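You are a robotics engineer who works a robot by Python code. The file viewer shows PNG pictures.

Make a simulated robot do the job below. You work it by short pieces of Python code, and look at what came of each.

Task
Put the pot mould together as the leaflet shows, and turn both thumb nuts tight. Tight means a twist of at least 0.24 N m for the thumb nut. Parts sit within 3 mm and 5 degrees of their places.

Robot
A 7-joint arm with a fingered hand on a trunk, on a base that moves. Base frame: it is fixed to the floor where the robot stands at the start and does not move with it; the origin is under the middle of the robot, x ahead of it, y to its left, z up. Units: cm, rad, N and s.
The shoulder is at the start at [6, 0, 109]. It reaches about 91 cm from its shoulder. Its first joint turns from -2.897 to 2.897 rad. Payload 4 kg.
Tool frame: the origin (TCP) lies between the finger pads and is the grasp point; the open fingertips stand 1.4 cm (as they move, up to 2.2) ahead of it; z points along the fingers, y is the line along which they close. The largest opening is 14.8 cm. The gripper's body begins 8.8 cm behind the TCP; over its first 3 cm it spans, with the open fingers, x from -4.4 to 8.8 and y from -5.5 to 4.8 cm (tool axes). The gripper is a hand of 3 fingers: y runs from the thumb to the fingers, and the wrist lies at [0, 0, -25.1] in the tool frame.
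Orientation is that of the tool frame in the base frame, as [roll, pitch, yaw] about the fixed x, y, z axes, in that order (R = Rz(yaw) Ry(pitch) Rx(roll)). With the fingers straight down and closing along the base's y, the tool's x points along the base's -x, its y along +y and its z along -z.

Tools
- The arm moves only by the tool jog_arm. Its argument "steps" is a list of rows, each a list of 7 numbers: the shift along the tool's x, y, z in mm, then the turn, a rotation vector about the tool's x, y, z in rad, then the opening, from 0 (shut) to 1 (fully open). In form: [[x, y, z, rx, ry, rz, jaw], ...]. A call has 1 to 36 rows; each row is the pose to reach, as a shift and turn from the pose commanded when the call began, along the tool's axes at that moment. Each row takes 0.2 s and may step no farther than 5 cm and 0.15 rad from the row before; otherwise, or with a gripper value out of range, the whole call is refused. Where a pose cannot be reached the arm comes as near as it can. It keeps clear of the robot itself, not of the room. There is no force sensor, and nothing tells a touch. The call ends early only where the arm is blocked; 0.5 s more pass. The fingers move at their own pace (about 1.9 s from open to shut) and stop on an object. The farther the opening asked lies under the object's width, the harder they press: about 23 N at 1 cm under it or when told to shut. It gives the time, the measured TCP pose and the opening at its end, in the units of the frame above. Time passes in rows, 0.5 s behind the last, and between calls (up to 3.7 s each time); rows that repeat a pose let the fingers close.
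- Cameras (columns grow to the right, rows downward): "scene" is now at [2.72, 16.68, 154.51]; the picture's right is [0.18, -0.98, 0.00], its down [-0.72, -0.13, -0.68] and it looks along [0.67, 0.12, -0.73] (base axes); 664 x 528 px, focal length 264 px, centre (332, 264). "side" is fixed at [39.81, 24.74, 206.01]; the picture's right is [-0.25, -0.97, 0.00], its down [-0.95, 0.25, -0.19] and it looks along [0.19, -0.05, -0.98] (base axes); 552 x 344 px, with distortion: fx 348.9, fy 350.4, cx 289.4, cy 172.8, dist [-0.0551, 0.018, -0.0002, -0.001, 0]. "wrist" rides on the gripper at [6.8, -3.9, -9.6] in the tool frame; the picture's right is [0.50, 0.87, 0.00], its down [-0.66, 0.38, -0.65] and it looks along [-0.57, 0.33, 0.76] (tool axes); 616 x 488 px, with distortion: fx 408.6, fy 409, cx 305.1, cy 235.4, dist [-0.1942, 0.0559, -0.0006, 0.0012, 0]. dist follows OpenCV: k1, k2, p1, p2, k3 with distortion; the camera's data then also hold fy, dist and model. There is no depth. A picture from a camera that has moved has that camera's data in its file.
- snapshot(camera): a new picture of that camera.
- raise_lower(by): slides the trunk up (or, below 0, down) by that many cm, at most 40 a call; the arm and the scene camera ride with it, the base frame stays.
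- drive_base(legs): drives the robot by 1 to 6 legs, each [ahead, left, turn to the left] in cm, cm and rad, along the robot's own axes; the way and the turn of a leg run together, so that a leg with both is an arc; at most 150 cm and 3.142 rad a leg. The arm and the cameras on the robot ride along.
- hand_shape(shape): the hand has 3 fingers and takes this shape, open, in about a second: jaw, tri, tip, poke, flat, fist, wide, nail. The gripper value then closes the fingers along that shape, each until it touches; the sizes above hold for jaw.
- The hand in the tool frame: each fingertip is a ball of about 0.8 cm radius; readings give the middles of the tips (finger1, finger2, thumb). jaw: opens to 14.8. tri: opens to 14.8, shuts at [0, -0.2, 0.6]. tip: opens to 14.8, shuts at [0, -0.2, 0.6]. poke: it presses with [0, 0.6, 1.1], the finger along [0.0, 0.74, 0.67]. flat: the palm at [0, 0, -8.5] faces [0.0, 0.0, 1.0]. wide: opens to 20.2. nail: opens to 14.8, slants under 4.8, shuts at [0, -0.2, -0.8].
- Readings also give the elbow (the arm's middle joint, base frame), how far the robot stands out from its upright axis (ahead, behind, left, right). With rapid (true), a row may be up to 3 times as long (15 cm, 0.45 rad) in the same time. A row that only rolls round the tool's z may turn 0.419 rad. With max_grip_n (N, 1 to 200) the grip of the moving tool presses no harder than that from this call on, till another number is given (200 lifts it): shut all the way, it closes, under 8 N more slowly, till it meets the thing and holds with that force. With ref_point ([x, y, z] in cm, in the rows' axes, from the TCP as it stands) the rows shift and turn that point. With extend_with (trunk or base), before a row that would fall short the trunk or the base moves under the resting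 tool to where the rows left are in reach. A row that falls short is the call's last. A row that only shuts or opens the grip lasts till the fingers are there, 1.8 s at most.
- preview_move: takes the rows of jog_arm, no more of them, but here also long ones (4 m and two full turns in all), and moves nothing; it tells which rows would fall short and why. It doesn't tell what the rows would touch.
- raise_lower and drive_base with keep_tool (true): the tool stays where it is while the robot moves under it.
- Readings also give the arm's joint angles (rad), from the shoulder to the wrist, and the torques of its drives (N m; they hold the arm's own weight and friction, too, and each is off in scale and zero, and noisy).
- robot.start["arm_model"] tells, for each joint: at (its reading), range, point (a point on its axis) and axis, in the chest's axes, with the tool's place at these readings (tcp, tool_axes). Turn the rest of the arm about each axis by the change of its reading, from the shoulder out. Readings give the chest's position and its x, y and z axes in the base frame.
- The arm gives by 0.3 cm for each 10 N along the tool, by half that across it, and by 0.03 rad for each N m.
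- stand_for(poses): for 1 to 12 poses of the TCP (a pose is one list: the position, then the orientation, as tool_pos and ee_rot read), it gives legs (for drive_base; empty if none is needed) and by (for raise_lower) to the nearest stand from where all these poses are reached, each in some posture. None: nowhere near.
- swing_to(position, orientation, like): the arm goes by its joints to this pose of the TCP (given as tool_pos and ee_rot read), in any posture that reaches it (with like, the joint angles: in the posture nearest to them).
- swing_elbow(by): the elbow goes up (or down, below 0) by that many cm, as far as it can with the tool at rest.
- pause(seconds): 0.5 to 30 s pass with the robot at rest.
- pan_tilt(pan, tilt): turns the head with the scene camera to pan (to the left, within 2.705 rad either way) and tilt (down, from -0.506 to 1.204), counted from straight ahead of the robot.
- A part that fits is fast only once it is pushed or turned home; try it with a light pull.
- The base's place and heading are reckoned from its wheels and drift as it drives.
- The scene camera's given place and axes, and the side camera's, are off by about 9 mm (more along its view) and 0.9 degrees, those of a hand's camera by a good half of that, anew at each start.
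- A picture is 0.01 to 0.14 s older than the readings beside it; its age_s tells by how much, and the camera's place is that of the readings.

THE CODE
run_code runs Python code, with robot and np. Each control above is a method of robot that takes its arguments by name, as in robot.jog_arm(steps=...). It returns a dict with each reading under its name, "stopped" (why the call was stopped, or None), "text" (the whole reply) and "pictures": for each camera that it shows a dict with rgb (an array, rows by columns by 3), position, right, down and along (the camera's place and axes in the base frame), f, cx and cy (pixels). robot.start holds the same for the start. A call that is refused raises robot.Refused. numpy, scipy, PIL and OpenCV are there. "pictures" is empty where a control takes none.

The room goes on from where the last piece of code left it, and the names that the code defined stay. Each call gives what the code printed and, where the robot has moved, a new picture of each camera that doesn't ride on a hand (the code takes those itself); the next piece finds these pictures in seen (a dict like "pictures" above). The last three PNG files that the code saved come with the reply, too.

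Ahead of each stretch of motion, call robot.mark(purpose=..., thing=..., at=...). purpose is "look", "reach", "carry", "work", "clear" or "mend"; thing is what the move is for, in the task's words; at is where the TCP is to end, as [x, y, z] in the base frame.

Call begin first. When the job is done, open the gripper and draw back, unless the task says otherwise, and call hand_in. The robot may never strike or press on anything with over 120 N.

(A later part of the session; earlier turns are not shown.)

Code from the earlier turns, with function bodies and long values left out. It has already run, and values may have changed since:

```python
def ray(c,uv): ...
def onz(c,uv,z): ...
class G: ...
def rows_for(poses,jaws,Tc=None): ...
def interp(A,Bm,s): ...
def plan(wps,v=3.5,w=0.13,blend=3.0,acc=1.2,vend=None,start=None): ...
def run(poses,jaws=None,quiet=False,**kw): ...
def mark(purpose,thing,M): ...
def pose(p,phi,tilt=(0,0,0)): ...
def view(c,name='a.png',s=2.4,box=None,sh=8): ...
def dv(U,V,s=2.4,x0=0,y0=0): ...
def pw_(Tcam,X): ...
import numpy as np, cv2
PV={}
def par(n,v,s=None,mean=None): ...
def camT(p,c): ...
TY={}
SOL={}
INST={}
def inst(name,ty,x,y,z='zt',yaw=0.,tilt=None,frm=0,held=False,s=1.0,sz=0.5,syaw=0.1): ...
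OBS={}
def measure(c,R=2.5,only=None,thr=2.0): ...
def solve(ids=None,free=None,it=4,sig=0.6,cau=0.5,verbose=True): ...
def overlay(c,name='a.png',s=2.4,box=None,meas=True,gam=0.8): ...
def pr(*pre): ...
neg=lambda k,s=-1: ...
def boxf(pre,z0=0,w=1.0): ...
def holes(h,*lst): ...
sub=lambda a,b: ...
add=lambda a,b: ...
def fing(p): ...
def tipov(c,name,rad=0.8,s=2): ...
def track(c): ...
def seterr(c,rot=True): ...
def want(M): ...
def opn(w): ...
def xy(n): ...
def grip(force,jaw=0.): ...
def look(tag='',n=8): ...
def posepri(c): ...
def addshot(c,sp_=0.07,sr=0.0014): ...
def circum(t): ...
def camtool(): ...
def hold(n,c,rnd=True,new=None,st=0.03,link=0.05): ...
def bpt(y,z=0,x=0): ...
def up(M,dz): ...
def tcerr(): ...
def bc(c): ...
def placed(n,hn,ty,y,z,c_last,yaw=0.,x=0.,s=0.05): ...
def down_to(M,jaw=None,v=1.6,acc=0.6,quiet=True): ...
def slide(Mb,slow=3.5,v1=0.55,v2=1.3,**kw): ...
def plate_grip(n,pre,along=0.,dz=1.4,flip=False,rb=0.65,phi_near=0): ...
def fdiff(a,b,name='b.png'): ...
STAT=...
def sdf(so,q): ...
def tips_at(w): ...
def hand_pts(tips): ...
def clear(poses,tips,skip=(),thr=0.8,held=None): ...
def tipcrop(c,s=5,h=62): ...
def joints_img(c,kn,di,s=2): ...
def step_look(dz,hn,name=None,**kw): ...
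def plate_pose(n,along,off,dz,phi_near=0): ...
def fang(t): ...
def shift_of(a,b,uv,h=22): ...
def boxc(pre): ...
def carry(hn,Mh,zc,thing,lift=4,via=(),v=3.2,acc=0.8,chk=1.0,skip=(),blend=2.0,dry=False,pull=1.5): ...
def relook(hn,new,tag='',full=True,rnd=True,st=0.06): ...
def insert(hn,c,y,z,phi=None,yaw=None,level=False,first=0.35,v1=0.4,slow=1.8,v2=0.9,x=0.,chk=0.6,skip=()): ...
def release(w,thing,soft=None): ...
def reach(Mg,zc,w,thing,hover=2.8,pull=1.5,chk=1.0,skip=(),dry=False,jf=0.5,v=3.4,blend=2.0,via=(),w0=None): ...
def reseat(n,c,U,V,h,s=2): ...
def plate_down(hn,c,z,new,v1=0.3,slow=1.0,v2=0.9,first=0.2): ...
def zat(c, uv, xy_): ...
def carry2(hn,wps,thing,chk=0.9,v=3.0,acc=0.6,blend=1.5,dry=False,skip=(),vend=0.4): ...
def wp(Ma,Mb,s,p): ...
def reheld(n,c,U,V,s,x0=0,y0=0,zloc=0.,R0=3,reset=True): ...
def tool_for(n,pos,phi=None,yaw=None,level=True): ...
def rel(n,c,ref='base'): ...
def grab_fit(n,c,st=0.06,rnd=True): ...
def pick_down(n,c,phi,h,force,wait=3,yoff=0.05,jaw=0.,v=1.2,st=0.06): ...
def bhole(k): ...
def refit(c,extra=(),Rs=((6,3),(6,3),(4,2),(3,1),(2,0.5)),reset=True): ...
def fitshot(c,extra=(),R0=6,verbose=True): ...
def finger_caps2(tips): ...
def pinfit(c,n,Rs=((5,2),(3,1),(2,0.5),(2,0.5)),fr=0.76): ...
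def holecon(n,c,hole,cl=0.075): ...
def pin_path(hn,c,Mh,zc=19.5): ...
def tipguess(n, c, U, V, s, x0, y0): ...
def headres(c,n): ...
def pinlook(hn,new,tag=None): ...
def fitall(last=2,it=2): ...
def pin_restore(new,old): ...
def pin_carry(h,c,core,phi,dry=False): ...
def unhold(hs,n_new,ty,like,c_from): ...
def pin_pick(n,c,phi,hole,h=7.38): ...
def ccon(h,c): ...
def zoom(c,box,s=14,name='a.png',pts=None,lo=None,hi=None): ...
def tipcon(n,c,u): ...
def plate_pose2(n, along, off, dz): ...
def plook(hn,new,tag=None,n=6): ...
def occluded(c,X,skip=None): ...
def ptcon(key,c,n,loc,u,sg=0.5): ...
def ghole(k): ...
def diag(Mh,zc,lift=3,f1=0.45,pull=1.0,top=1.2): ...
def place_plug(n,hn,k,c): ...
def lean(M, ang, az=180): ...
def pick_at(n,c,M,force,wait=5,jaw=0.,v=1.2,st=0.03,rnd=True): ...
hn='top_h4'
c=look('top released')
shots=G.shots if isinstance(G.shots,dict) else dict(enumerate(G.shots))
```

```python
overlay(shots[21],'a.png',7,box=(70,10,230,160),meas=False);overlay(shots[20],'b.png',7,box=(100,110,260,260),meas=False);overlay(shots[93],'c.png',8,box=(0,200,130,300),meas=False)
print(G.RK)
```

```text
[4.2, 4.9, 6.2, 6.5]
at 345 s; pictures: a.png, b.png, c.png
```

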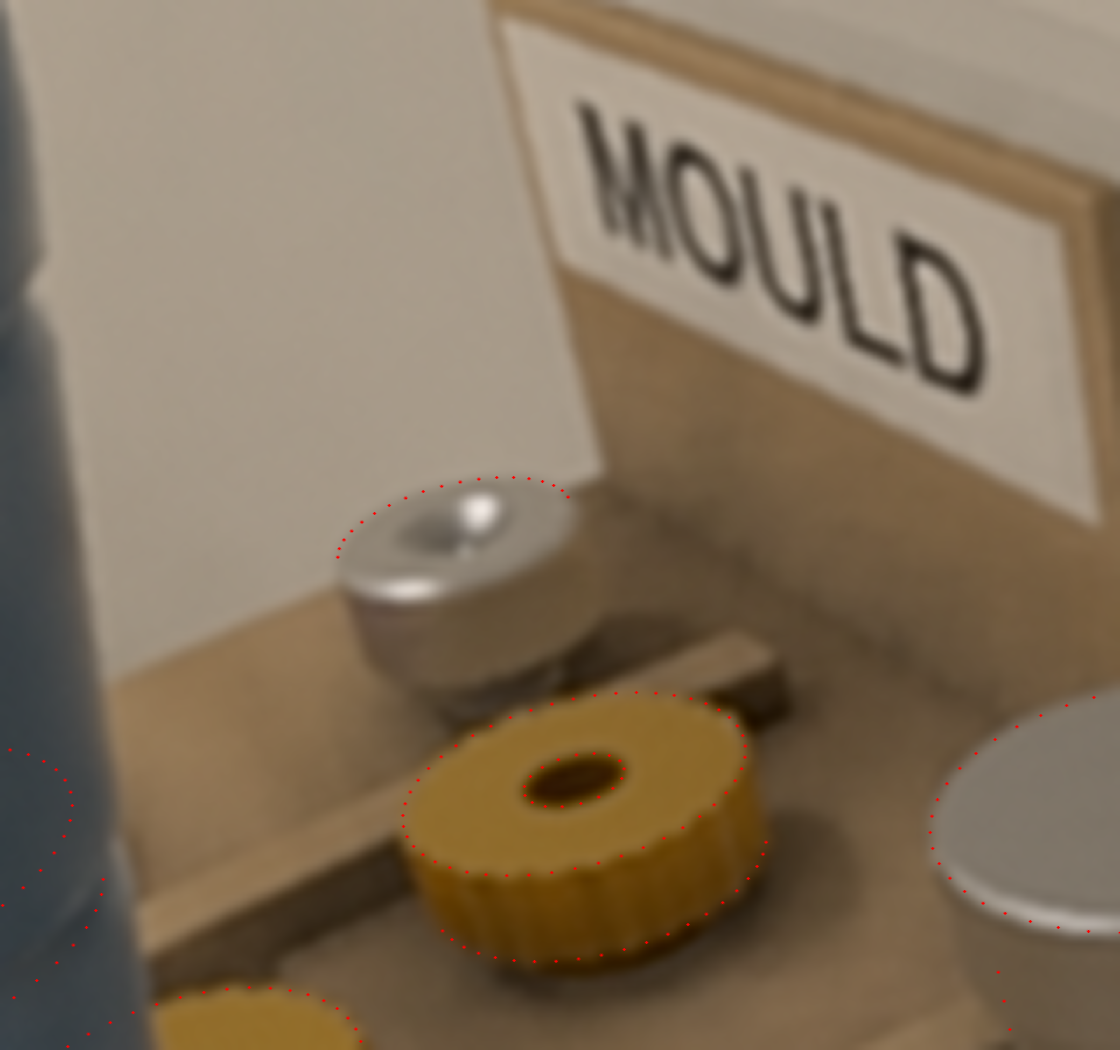

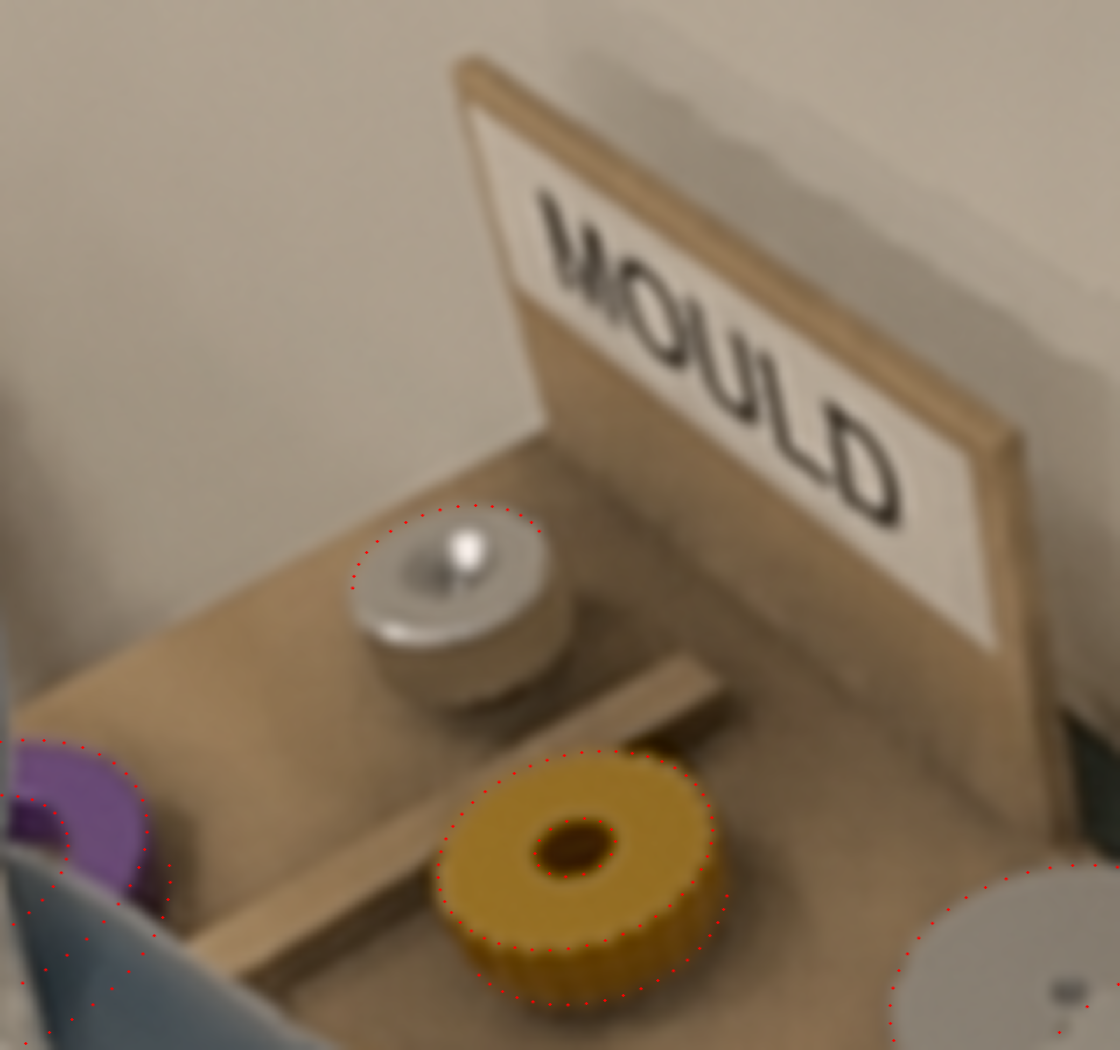

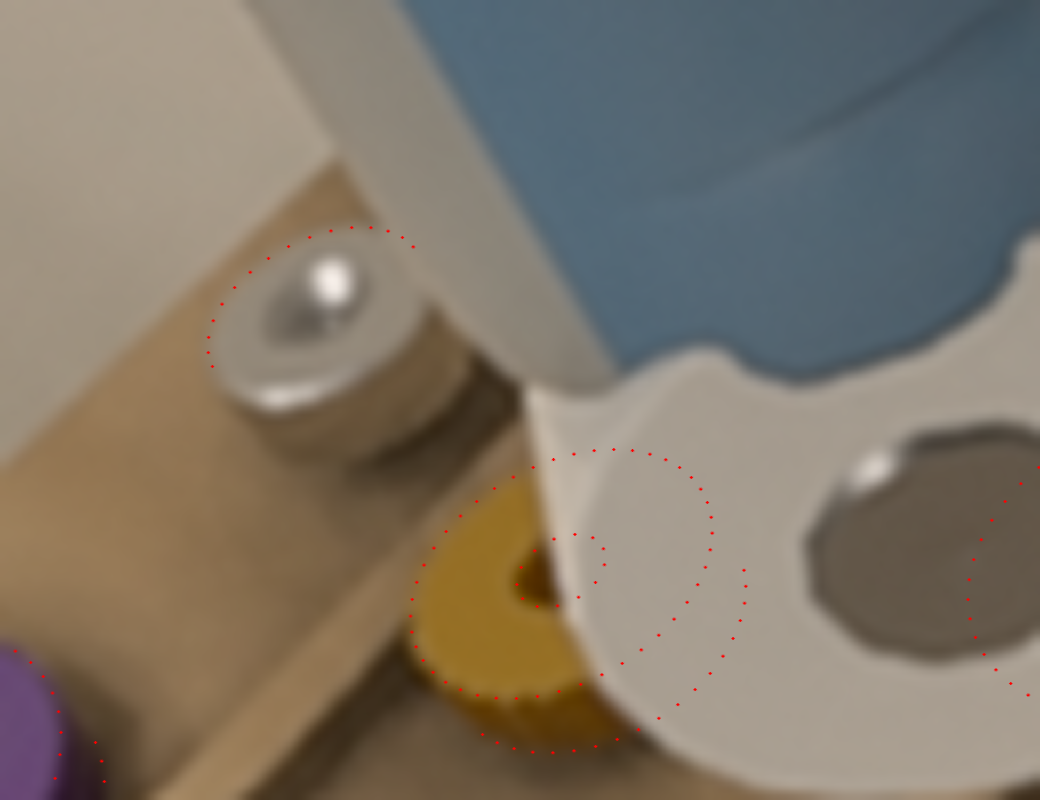

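```python
b20,b21,b138=bc(shots[20]),bc(shots[21]),bc(shots[138]);zt=PV['zt']
print('bl',onz(b20,dv(548,440,7,100,110),zt),onz(b21,dv(605,480,7,70,10),zt));print('br',onz(b20,dv(1055,845,7,100,110),zt),onz(b138,dv(355,848,2),zt))
def onx(b,u,x):
    p,v=ray(b,u);return p+v*(x-p[0])/v[0]
for x in(93.0,93.2): print('tl',onx(b20,dv(455,75,7,100,110),x)-[0,0,zt],'tr',onx(b20,dv(1003,450,7,100,110),x)-[0,0,zt],onx(b21,dv(1090,200,7,70,10),x)-[0,0,zt])
for h in(0.6,0.8): print('rail end',h,onz(b20,dv(685,655,7,100,110),zt+h),onz(b20,dv(724,683,7,100,110),zt+h),onz(b21,dv(740,630,7,70,10),zt+h),onz(b21,dv(782,660,7,70,10),zt+h))
print('rail foot',onz(b20,dv(730,715,7,100,110),zt),onz(b21,dv(790,712,7,70,10),zt))
TY['sprue']=[('c',0,0,lambda p:p['su_h']-0.05,'su_r','back',0.6),('c',0,0,lambda p:p['su_h']-p['su_t'],'su_r','front',0.5)];par('su_t',1.25,0.2)
for R_ in(3,2):
    for i in (19,20,21,93): measure(shots[i],R_,only=['sprue']) if i!=93 else None
    for i in OBS: OBS[i]=[o for o in OBS[i] if o['I']['name']!='sprue' or i in(19,20,21)]
    solve(free=lambda k:k.startswith('sprue.') or k.startswith('su_'),it=2)
pr('sprue.','su_');overlay(shots[21],'a.png',9,box=(100,60,200,160),meas=True)
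```

```text
bl [92.975 47.752 85.996] [93.053 47.836 85.996]
br [92.943 35.401 85.996] [93.002 35.143 85.996]
tl [93.    47.638  6.399] tr [93.    35.353  6.352] [93.    35.549  6.429]
tl [93.2   48.11   6.127] tr [93.2   35.656  6.08 ] [93.2   35.851  6.302]
rail end 0.6 [91.352 41.346 86.596] [91.403 40.479 86.596] [91.492 41.53  86.596] [91.428 40.516 86.596]
rail end 0.8 [91.251 41.128 86.796] [91.302 40.267 86.796] [91.318 41.157 86.796] [91.255 40.157 86.796]
rail foot [91.39  40.513 85.996] [91.352 40.456 85.996]
fit n 89 median 0.22 px >1px 0.06
fit n 91 median 0.18 px >1px 0.02
sprue. x=89.346(41) y=43.590(91) a=0.000(100)
su_ r=1.334(35) h=2.117(62) t=1.267(64)
at 345 s; pictures: a.png
```

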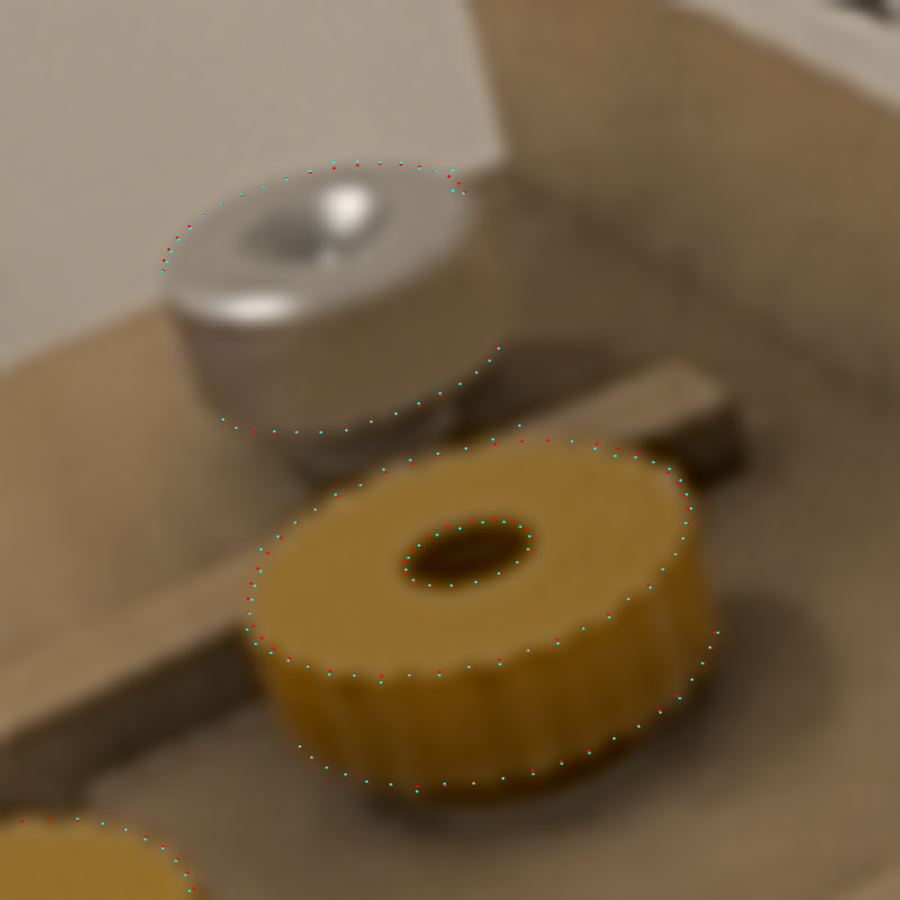

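```python
STAT[0]=('b',93.35,41.55,0,6.45,0.7,12.6)
SOL['rail']=[('b',0,0,0,0.68,40,0.9)];TY['rail']=[]
inst('railA','rail',71.4,41.2,yaw=-0.015,frm=0);inst('railB','rail',71.4,33.2,yaw=-0.015,frm=0)
SOL['sprue']=[('c',0,0,lambda p:p['su_h']-p['su_t'],'su_h','su_r'),('c',0,0,0,1.0,0.7)]
tcerr();print(G.e)
def sprue_pose(ang,h):
    M=lean(pose([*xy('sprue'),PV['zt']+h],-90),ang);M[0,3]-=0.55*ang;return M
for ang in(0.1,0.14,0.18):
    M=sprue_pose(ang,2.12+0.55-0.3-0.95*ang);print(ang,M[2,3]-PV['zt']);M2=M.copy();M2[:3,3]-=M[:3,2]*8;clear([M2,M],tips_at(3.6),thr=1.3,skip=('sprue',))
    print(robot.preview_move(steps=rows_for([M2,M],[G.jaw]*2))['text'][:40])
```

```text
[0.036 0.076 0.033]
0.1 2.2750000000000057
clear {'f1tip-table': '1.01@94%', 'f1-sign': '0.50@94%', 'f2tip-railA': '0.33@94%', 'f2tip-table': '1.01@94%', 'f2-railA': '0.92@94%', 'f2-sign': '0.45@94%', 'thtip-table': '0.62@94%', 'th-ring': '1.29@94%', 'th-table': '1.16@94%'}
every row is in reach
fingertips at the 
0.14 2.2369999999999948
clear {'f1tip-table': '1.02@94%', 'f1-sign': '0.71@94%', 'f2tip-railA': '0.34@94%', 'f2tip-table': '1.02@94%', 'f2-railA': '0.94@94%', 'f2-sign': '0.67@94%', 'thtip-table': '0.48@94%', 'th-ring': '1.19@94%', 'th-table': '1.00@94%'}
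every row is in reach
fingertips at the 
0.18 2.198999999999998
clear {'f1tip-table': '1.04@94%', 'f1-sign': '0.92@94%', 'f2tip-railA': '0.36@94%', 'f2tip-table': '1.04@94%', 'f2-railA': '0.96@94%', 'f2-sign': '0.88@94%', 'thtip-table': '0.34@94%', 'th-ring': '1.11@94%', 'th-table': '0.85@94%'}
every row is in reach
fingertips at the
at 345 s; pictures: scene, side
```

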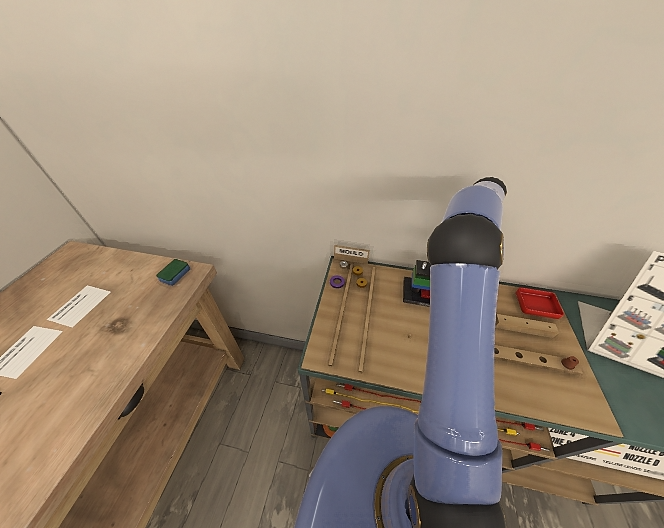

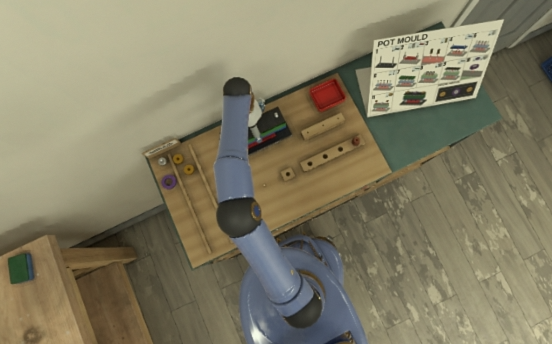

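```python
Mg=want(sprue_pose(0.11,2.2));Mh=Mg.copy();Mh[:3,3]-=Mg[:3,2]*2.6;M2=Mg.copy();M2[:3,3]-=Mg[:3,2]*7;M2[1,3]-=0.5
A=G.Tc.copy();M0=up(A,3.6);M1=interp(A,Mg,0.15);M1[2,3]=PV['zt']+17.2;M1[0,3]=A[0,3];Mv=interp(A,Mg,0.55);Mv[:3,:3]=Mg[:3,:3];Mv[2,3]=PV['zt']+16.5;Mv[0,3]=85.8
wps=[M0,M1,Mv,M2,Mh];poses,pg=plan(wps,v=3.4,acc=0.8,vend=0.6,blend=2.0);k=int((pg<1.6).sum())
clear([A]+poses[:k+8],tips_at(9.4),thr=0.9);clear(poses[k:],tips_at(3.6),thr=1.0)
jaws=[G.jaw if p<1.6 else opn(3.6) for p in pg];print(len(poses),k)
```

```text
clear {'f1tip-topP': '0.40@0%', 'f1-topP': '0.25@0%', 'f2tip-topP': '0.43@0%', 'f2-topP': '0.34@0%', 'thtip-topP': '0.69@0%', 'th-topP': '0.61@0%'}
clear {}
17 3
at 345 s; pictures: none, as the robot has not moved
```

```python
mark('reach','sprue bush',Mg);run(poses,jaws)
c=look('sprue hover');fitshot(c,['sprue']);fitall(1,2);pr('sprue.','su_');track(c);overlay(c,'a.png',s=2.0,meas=True);overlay(c,'b.png',s=6,box=(220,260,380,420),meas=True);print(G.last['joint angles'],G.last['chest position'])
```

```text
t 349.0 pos [89.1  43.69 90.57] err [ 0.13  0.18 -0.18] [0.001 0.    0.003] w 3.71 tips [[2.26, 1.29, 0.61], [-2.31, 1.37, 0.55], [0.01, -2.59, 0.53]] stop None
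fit n 44775 median 0.24 px >1px 0.08
sprue. x=89.360(23) y=43.607(21) a=-0.030(93)
su_ r=1.375(21) h=2.081(30) t=1.216(53)
150 sprue hover tool [89.11 43.7  90.71] -Tc [ 0.14  0.18 -0.03] [0.1 0.7 2.8] -Tm [0.01 0.01 0.14]
[-0.609, 1.082, -0.562, 0.904, 0.499, 1.161, 0.161] [17.91, 24.78, 109.2]
at 349 s; pictures: scene, side, a.png, b.png
```

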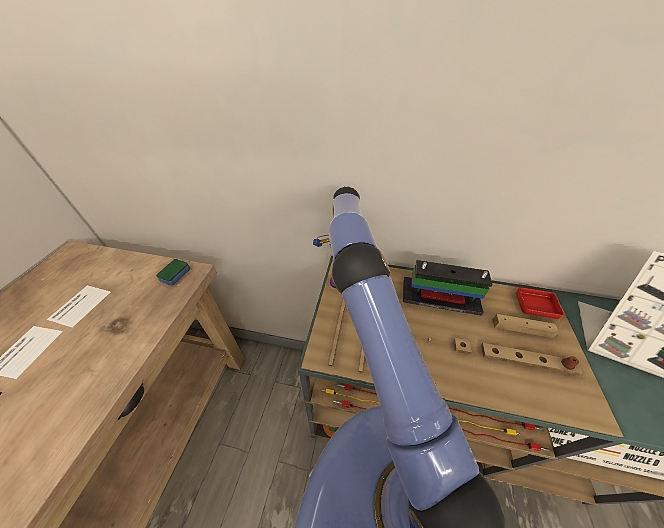

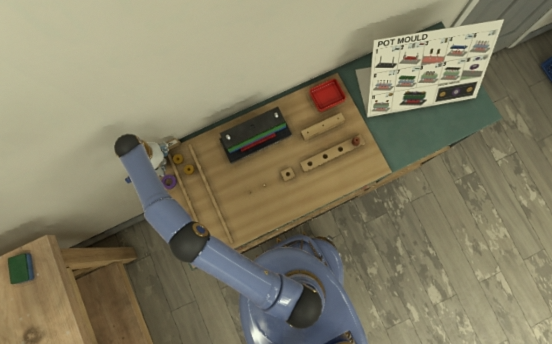

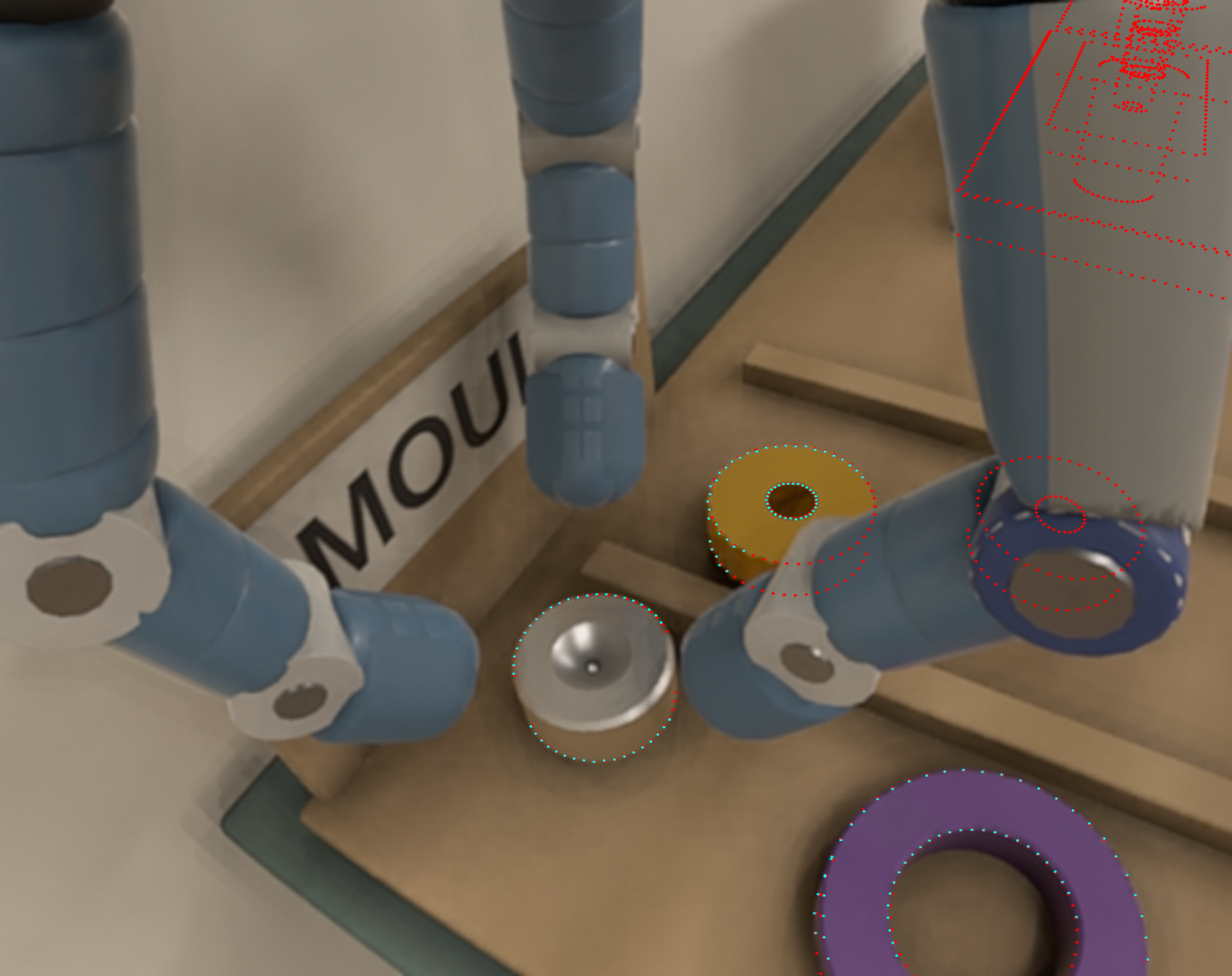

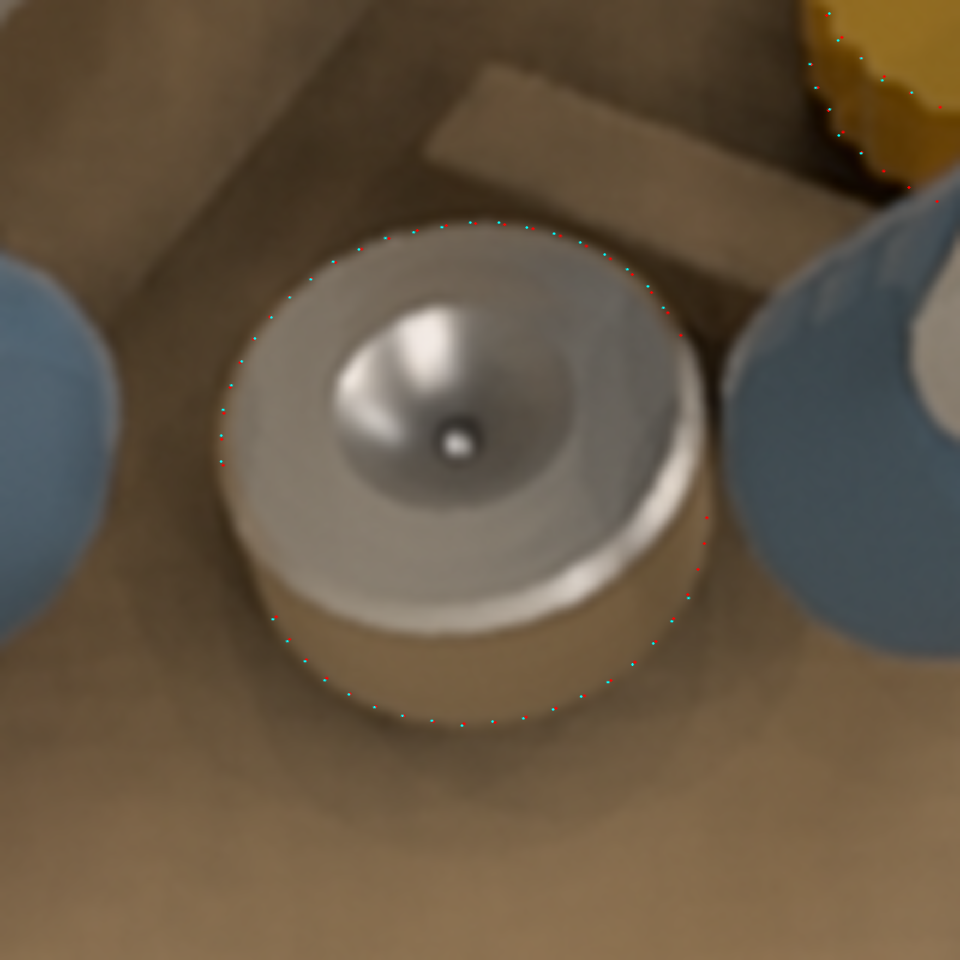

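```python
par('su_c',0.12,0.05);par('su_rf',0.68,0.05)
TY['sprue']=[('c',0,0,lambda p:p['su_h']-p['su_c'],'su_r','back',0.4),('c',0,0,lambda p:p['su_h']-p['su_t'],'su_r','front',0.7),('c',0,0,lambda p:p['su_h']-p['su_c'],'su_r','front',0.7),('c',0,0,'su_h','su_rf','all',0.5)]
for R_ in(2,2):
    for i in (19,20,21,c['id']): measure(G.shots[i],R_,only=['sprue'])
    solve(free=lambda k:k.startswith('sprue.') or k.startswith('su_'),it=2)
pr('sprue.','su_');overlay(c,'b.png',s=6,box=(220,260,380,420),meas=True)
c=pick_at('sprue',c,sprue_pose(0.11,2.12),9,wait=5);rel('sprue_h',c);overlay(c,'a.png',s=5,box=(190,220,400,420),meas=True)
```

```text
fit n 288 median 0.29 px >1px 0.03
fit n 291 median 0.24 px >1px 0.05
sprue. x=89.365(10) y=43.603(8) a=-0.000(100)
su_ r=1.401(8) h=2.105(20) t=1.208(27) c=0.125(21) rf=0.691(11)
 t 352.3 pos [89.24 43.6  88.06] err [ 0.08  0.18 -0.09] [0.001 0.    0.003] w 2.61 tips [[1.74, 0.89, 0.5], [-1.75, 0.87, 0.51], [-0.03, -1.97, 0.47]] stop None
sprue_h. x=-0.028(32) y=-0.161(34) z=-2.054(35) a=1.583(99) tx=-0.085(16) ty=0.016(13)
151 sprue grip tool [89.34 43.57 88.08] -Tc [ 0.18  0.16 -0.07] [0.9 0.7 2.2] -Tm [ 0.1  -0.03  0.02]
sprue_h in base [ 6.031 33.277  0.023] anchor  rot [ 0.017 -0.024] yaw 0.0286
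at 352 s; pictures: scene, side, b.png, a.png
```

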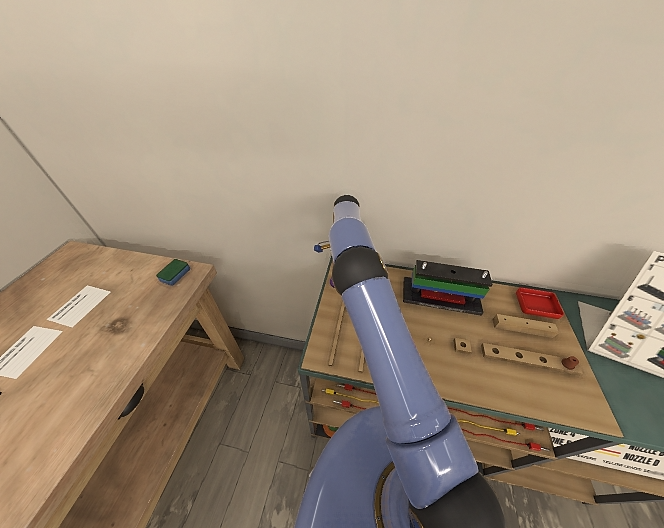

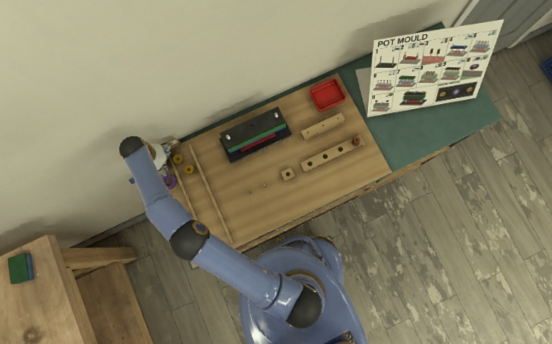

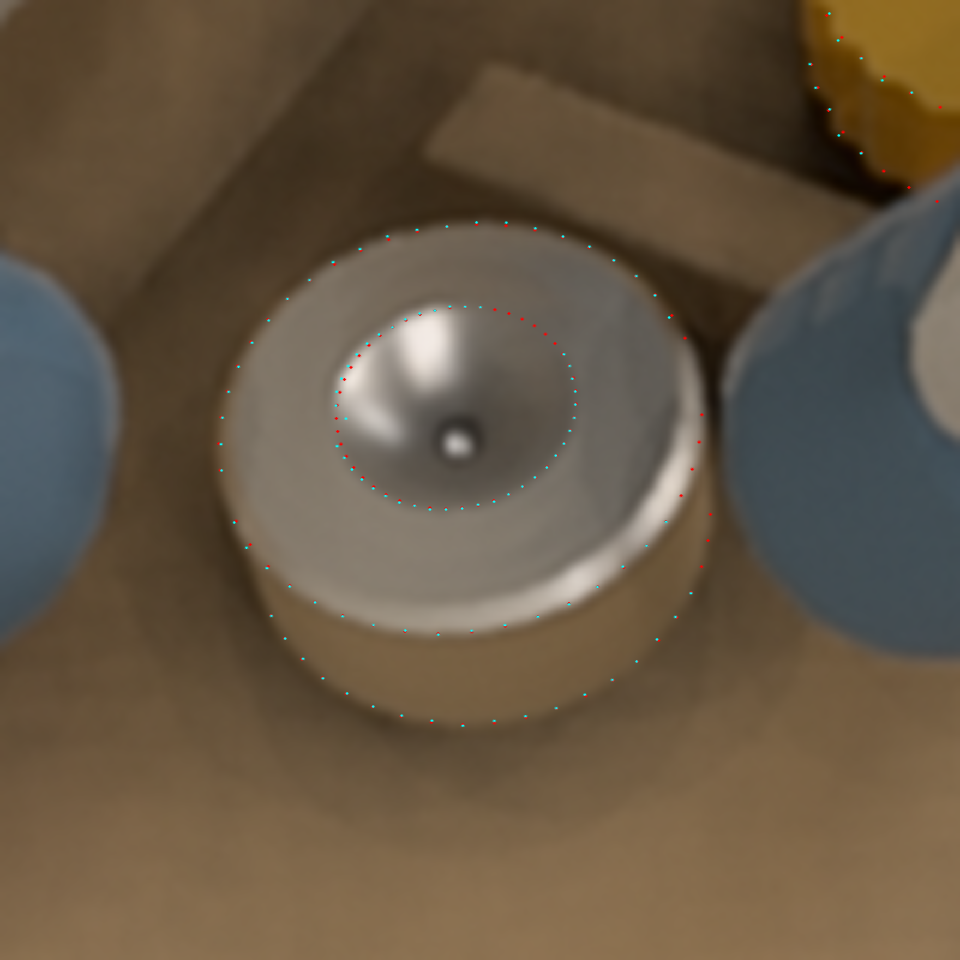

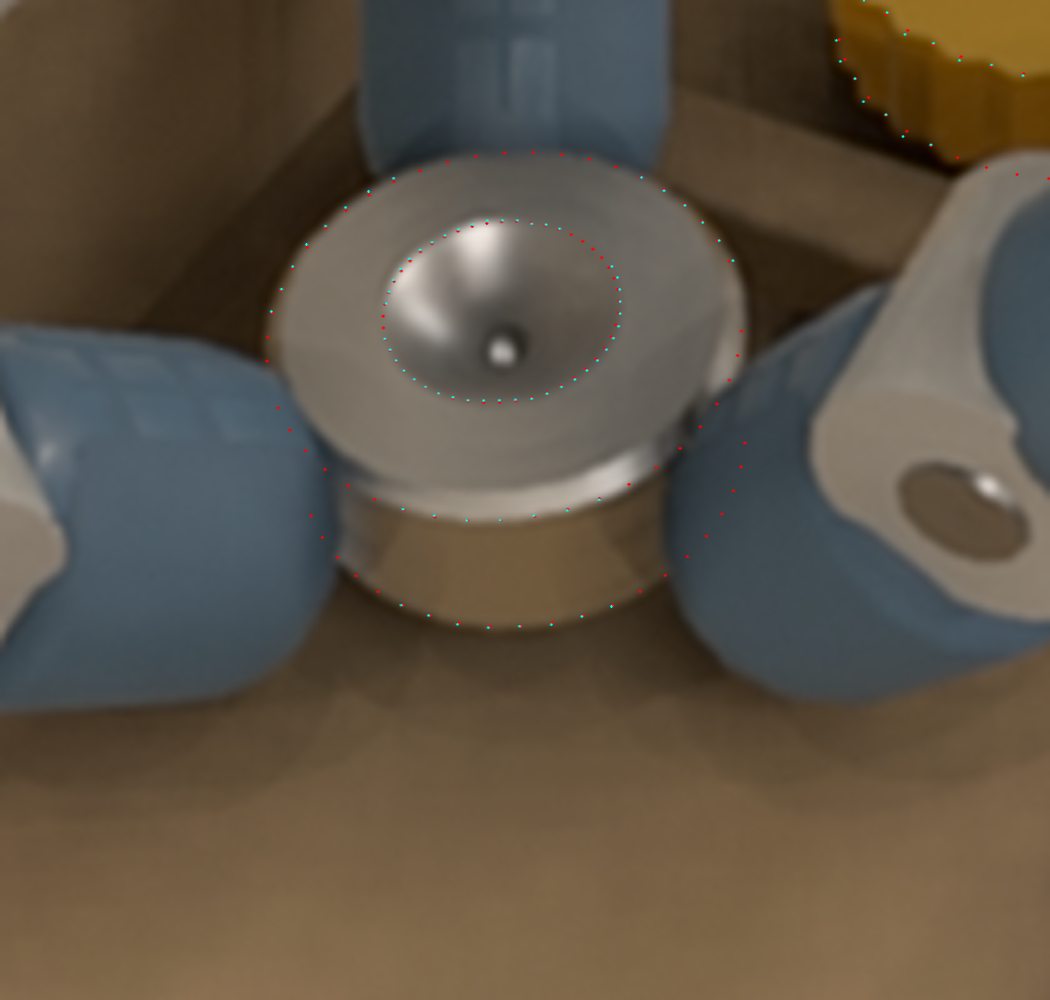

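```python
hn='sprue_h';zp=PV['topP.z']+PV['tp_h'];print(zp,PV['topP.x'],PV['topP.y'])
tcerr();G.e=G.e+[0.03,0.06,-0.02]
Mh=want(tool_for(hn,bpt(PV['topP.y'],zp+0.5,PV['topP.x']),phi=-90,level=True))
A=G.Tc.copy();M0=A.copy();M0[:3,3]-=A[:3,2]*7;M1=interp(A,Mh,0.45);M1[2,3]=PV['zt']+17.6;M1[0,3]=85.5;M2=interp(A,Mh,0.94);M2[:3,:3]=Mh[:3,:3];M2[2,3]=PV['zt']+18
wps=[M0,M1,M2,up(Mh,1.5),Mh]
carry2(hn,wps,'sprue bush',chk=1.2,dry=True,acc=0.55)
carry2(hn,wps,'sprue bush',chk=0.1,acc=0.55)
c=relook(hn,'sprue_h2',st=0.03);print(PV['topP.x'],PV['topP.y'],PV['topP.z']+PV['tp_h']);overlay(c,'a.png',s=2.0,meas=True);overlay(c,'b.png',s=5,box=(190,220,400,420),meas=True)
```

```text
12.120962833782974 -0.060562892133711875 -0.0016871199491308713
clear {'thtip-topP': '1.11@99%', 'HELD-topP': '0.49@99%'}
clear {}
 t 356.9 pos [ 82.86  10.37 100.72] err [0.09 0.09 0.06] [-0.002 -0.003 -0.001] w 2.63 tips [[1.74, 0.89, 0.5], [-1.61, 0.92, 0.53], [-0.03, -1.97, 0.47]] stop None
fit n 45355 median 0.24 px >1px 0.09
152 sprue_h2 tool [ 82.83  10.44 100.67] -Tc [0.06 0.16 0.01] [-2.6 -2.7  0.2] -Tm [-0.03  0.07 -0.05]
sprue_h2. x=-0.065(54) y=-0.167(43) z=-1.998(64) a=1.584(100) tx=-0.075(16) ty=0.002(17)
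sprue_h2 in base [-0.069  0.055 12.678] anchor  rot [-0.016 -0.014] yaw 0.0263
-0.047077432910971384 0.002440890392288626 12.135374935469093
at 357 s; pictures: scene, side, a.png, b.png
```

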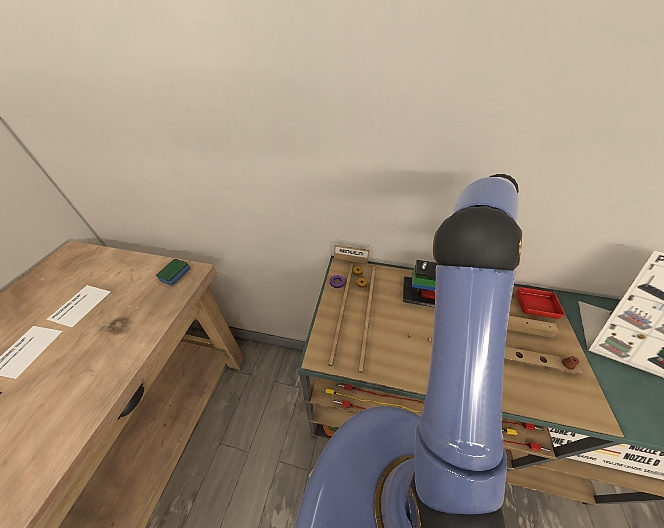

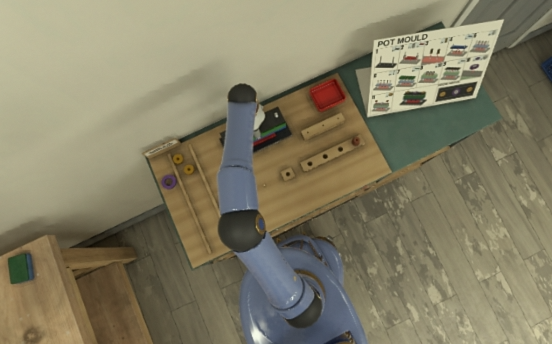

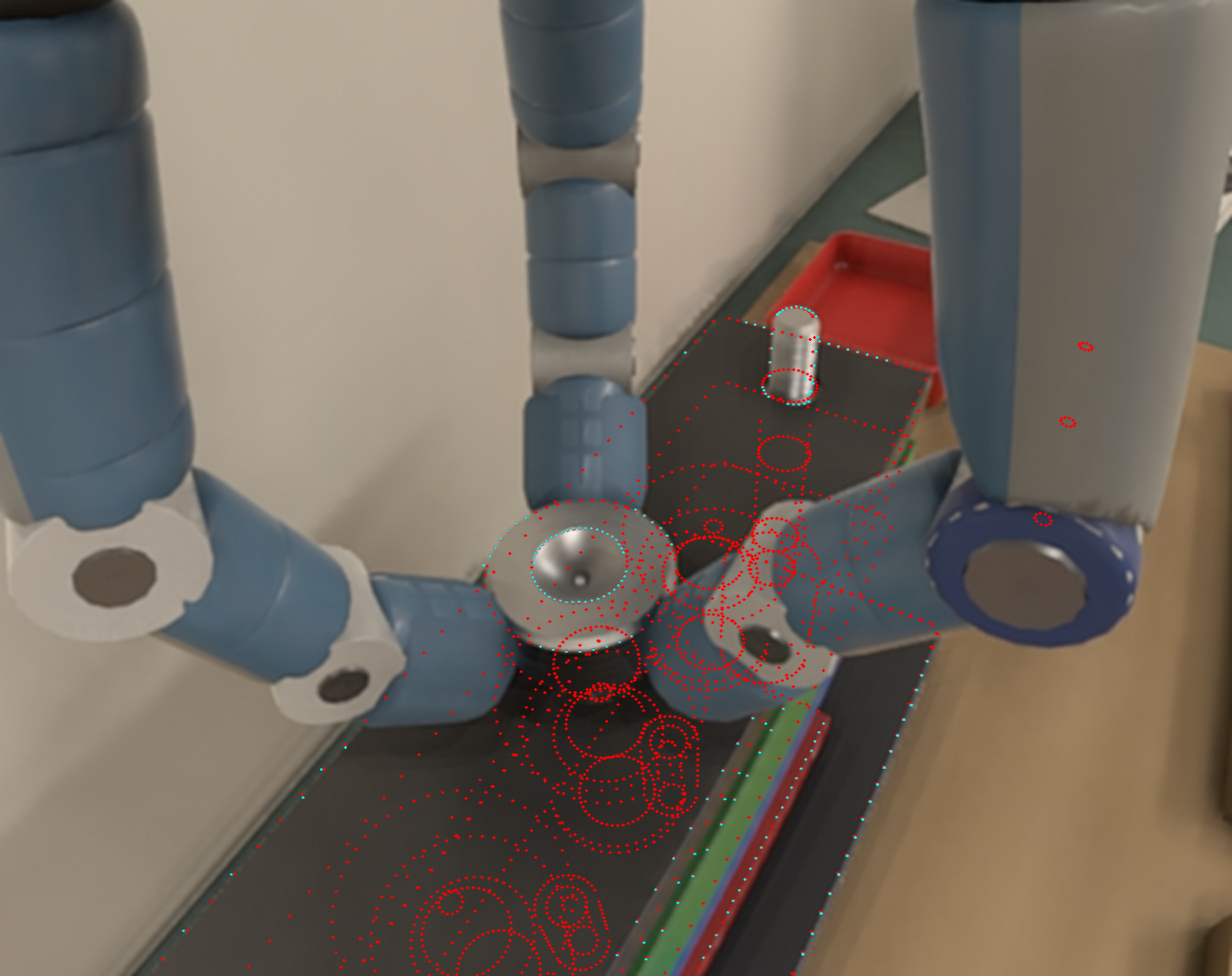

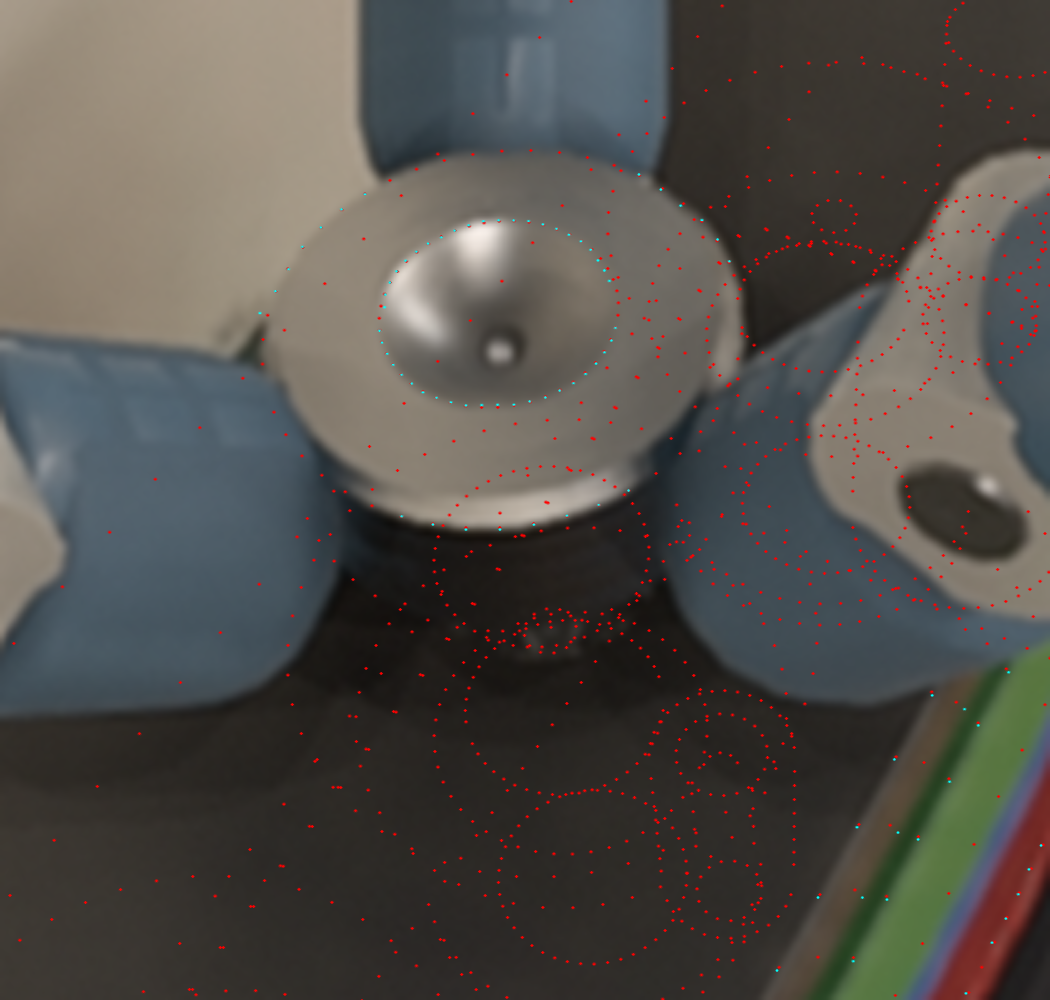

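```python
import inspect
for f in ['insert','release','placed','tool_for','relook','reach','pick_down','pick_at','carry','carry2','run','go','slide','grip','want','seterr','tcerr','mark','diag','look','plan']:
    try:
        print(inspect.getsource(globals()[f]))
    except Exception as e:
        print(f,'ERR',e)
```

```text
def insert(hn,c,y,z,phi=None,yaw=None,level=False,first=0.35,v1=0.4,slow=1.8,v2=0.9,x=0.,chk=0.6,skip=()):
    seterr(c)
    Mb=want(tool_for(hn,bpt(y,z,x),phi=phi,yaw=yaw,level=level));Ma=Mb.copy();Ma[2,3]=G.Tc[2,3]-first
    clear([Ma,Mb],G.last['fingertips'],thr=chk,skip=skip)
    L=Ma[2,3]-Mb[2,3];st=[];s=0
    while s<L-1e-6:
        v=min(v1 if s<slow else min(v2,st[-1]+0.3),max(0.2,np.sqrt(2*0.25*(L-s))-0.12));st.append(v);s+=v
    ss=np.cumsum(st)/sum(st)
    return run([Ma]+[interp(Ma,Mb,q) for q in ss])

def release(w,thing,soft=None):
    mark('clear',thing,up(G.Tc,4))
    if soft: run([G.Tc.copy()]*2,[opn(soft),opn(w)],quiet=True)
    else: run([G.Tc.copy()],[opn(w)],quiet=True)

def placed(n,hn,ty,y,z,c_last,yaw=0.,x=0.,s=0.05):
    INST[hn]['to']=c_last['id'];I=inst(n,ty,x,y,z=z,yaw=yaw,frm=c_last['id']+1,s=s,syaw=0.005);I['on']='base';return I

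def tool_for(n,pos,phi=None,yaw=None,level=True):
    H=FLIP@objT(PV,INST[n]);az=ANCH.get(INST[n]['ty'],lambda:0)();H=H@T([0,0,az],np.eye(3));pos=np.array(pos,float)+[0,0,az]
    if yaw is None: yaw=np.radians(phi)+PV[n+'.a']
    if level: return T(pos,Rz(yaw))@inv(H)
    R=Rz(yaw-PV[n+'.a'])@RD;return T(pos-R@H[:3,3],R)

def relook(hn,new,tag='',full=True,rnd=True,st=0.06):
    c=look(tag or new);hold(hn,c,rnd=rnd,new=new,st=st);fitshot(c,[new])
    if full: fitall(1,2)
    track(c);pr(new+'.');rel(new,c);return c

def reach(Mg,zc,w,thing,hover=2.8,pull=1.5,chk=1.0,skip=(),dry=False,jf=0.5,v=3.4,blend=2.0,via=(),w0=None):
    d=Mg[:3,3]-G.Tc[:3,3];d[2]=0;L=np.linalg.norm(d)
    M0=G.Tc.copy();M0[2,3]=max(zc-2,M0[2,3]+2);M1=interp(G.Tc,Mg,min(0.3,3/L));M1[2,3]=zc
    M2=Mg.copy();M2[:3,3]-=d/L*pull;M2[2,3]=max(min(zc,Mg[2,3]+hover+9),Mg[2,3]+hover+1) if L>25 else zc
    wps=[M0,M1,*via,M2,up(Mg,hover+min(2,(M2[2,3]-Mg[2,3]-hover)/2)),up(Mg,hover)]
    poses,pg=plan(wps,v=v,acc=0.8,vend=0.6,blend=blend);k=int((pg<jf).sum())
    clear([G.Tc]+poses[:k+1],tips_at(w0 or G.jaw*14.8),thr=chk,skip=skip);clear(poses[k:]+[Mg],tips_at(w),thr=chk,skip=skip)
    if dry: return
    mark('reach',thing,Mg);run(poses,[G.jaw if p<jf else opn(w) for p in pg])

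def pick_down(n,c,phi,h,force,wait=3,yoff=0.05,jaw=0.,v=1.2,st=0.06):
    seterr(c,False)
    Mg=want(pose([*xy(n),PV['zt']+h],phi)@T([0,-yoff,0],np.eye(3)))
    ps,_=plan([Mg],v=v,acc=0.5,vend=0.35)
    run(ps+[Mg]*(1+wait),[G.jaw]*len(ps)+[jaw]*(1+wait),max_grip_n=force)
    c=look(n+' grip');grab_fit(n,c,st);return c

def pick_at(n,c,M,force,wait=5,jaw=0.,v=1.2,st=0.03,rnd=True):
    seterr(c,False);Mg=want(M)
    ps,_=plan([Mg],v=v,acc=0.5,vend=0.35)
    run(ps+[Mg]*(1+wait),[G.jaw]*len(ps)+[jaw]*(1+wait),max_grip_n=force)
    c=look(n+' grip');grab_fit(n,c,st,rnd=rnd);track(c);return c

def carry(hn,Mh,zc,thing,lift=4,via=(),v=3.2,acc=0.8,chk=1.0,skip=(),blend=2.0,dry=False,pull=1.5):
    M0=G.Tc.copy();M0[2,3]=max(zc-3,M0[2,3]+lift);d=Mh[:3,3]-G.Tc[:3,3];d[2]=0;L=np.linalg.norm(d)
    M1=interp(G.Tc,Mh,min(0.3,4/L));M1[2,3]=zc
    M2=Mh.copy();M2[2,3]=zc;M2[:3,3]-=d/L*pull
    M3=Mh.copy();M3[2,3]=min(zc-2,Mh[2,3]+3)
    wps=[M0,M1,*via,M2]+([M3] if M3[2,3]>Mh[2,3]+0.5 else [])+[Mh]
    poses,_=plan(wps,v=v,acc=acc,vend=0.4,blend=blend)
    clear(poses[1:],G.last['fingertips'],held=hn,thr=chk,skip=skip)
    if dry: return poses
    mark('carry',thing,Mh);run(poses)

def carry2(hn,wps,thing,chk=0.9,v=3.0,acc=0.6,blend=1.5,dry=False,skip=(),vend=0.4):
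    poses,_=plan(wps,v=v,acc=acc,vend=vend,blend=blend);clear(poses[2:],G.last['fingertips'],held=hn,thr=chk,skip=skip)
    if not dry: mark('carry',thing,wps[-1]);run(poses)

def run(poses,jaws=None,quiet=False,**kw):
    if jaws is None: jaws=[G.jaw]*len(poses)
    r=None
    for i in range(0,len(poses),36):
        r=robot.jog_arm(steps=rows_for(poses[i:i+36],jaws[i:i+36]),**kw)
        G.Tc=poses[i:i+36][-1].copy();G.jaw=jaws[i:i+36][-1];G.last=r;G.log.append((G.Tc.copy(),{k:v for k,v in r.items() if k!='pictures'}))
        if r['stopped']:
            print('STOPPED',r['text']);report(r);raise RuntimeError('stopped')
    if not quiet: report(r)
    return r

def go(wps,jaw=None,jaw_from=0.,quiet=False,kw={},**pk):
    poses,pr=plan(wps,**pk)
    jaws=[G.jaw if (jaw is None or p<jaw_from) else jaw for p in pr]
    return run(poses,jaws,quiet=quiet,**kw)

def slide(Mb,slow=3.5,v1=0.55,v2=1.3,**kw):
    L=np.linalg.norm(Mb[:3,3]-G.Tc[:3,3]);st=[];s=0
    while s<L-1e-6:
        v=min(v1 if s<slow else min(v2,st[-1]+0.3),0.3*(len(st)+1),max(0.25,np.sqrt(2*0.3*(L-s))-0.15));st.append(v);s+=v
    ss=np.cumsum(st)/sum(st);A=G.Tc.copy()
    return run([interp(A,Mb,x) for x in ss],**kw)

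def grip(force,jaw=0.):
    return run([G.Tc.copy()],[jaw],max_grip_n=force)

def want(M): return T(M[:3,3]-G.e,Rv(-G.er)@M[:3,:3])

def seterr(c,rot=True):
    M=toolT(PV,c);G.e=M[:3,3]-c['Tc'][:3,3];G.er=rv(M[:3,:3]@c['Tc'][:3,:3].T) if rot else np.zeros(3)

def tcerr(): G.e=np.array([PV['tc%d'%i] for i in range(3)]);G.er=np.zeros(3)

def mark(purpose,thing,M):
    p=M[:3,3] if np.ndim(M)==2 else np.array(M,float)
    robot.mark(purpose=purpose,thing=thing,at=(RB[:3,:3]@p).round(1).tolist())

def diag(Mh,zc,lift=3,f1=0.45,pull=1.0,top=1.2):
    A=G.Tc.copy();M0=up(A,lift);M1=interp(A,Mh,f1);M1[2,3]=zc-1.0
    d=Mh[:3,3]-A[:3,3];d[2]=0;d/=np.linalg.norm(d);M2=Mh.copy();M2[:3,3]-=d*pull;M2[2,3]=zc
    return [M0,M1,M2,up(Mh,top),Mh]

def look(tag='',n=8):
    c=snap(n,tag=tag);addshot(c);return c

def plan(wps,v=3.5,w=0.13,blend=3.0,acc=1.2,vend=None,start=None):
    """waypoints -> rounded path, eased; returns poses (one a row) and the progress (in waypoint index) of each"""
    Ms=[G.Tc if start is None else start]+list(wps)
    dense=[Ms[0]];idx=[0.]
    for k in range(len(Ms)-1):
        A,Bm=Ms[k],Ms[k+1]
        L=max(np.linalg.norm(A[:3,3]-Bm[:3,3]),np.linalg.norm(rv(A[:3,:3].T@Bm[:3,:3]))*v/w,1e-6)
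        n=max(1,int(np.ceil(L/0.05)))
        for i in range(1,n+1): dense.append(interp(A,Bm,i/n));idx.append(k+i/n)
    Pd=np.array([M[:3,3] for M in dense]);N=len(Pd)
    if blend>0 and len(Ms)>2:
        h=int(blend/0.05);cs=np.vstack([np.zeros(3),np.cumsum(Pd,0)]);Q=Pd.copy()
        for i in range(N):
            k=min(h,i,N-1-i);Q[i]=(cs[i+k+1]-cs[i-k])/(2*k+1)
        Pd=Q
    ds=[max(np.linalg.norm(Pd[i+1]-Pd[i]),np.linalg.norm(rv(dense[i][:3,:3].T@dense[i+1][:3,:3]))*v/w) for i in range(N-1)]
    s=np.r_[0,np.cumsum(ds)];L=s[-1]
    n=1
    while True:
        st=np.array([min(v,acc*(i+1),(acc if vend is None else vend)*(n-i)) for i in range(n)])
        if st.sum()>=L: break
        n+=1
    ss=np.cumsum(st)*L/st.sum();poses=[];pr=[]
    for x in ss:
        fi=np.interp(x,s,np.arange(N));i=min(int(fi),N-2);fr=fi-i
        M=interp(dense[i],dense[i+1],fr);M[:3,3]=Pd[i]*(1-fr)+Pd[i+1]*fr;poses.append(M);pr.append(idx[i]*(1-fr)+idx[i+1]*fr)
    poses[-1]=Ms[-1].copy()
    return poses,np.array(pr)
at 357 s; pictures: none, as the robot has not moved
```

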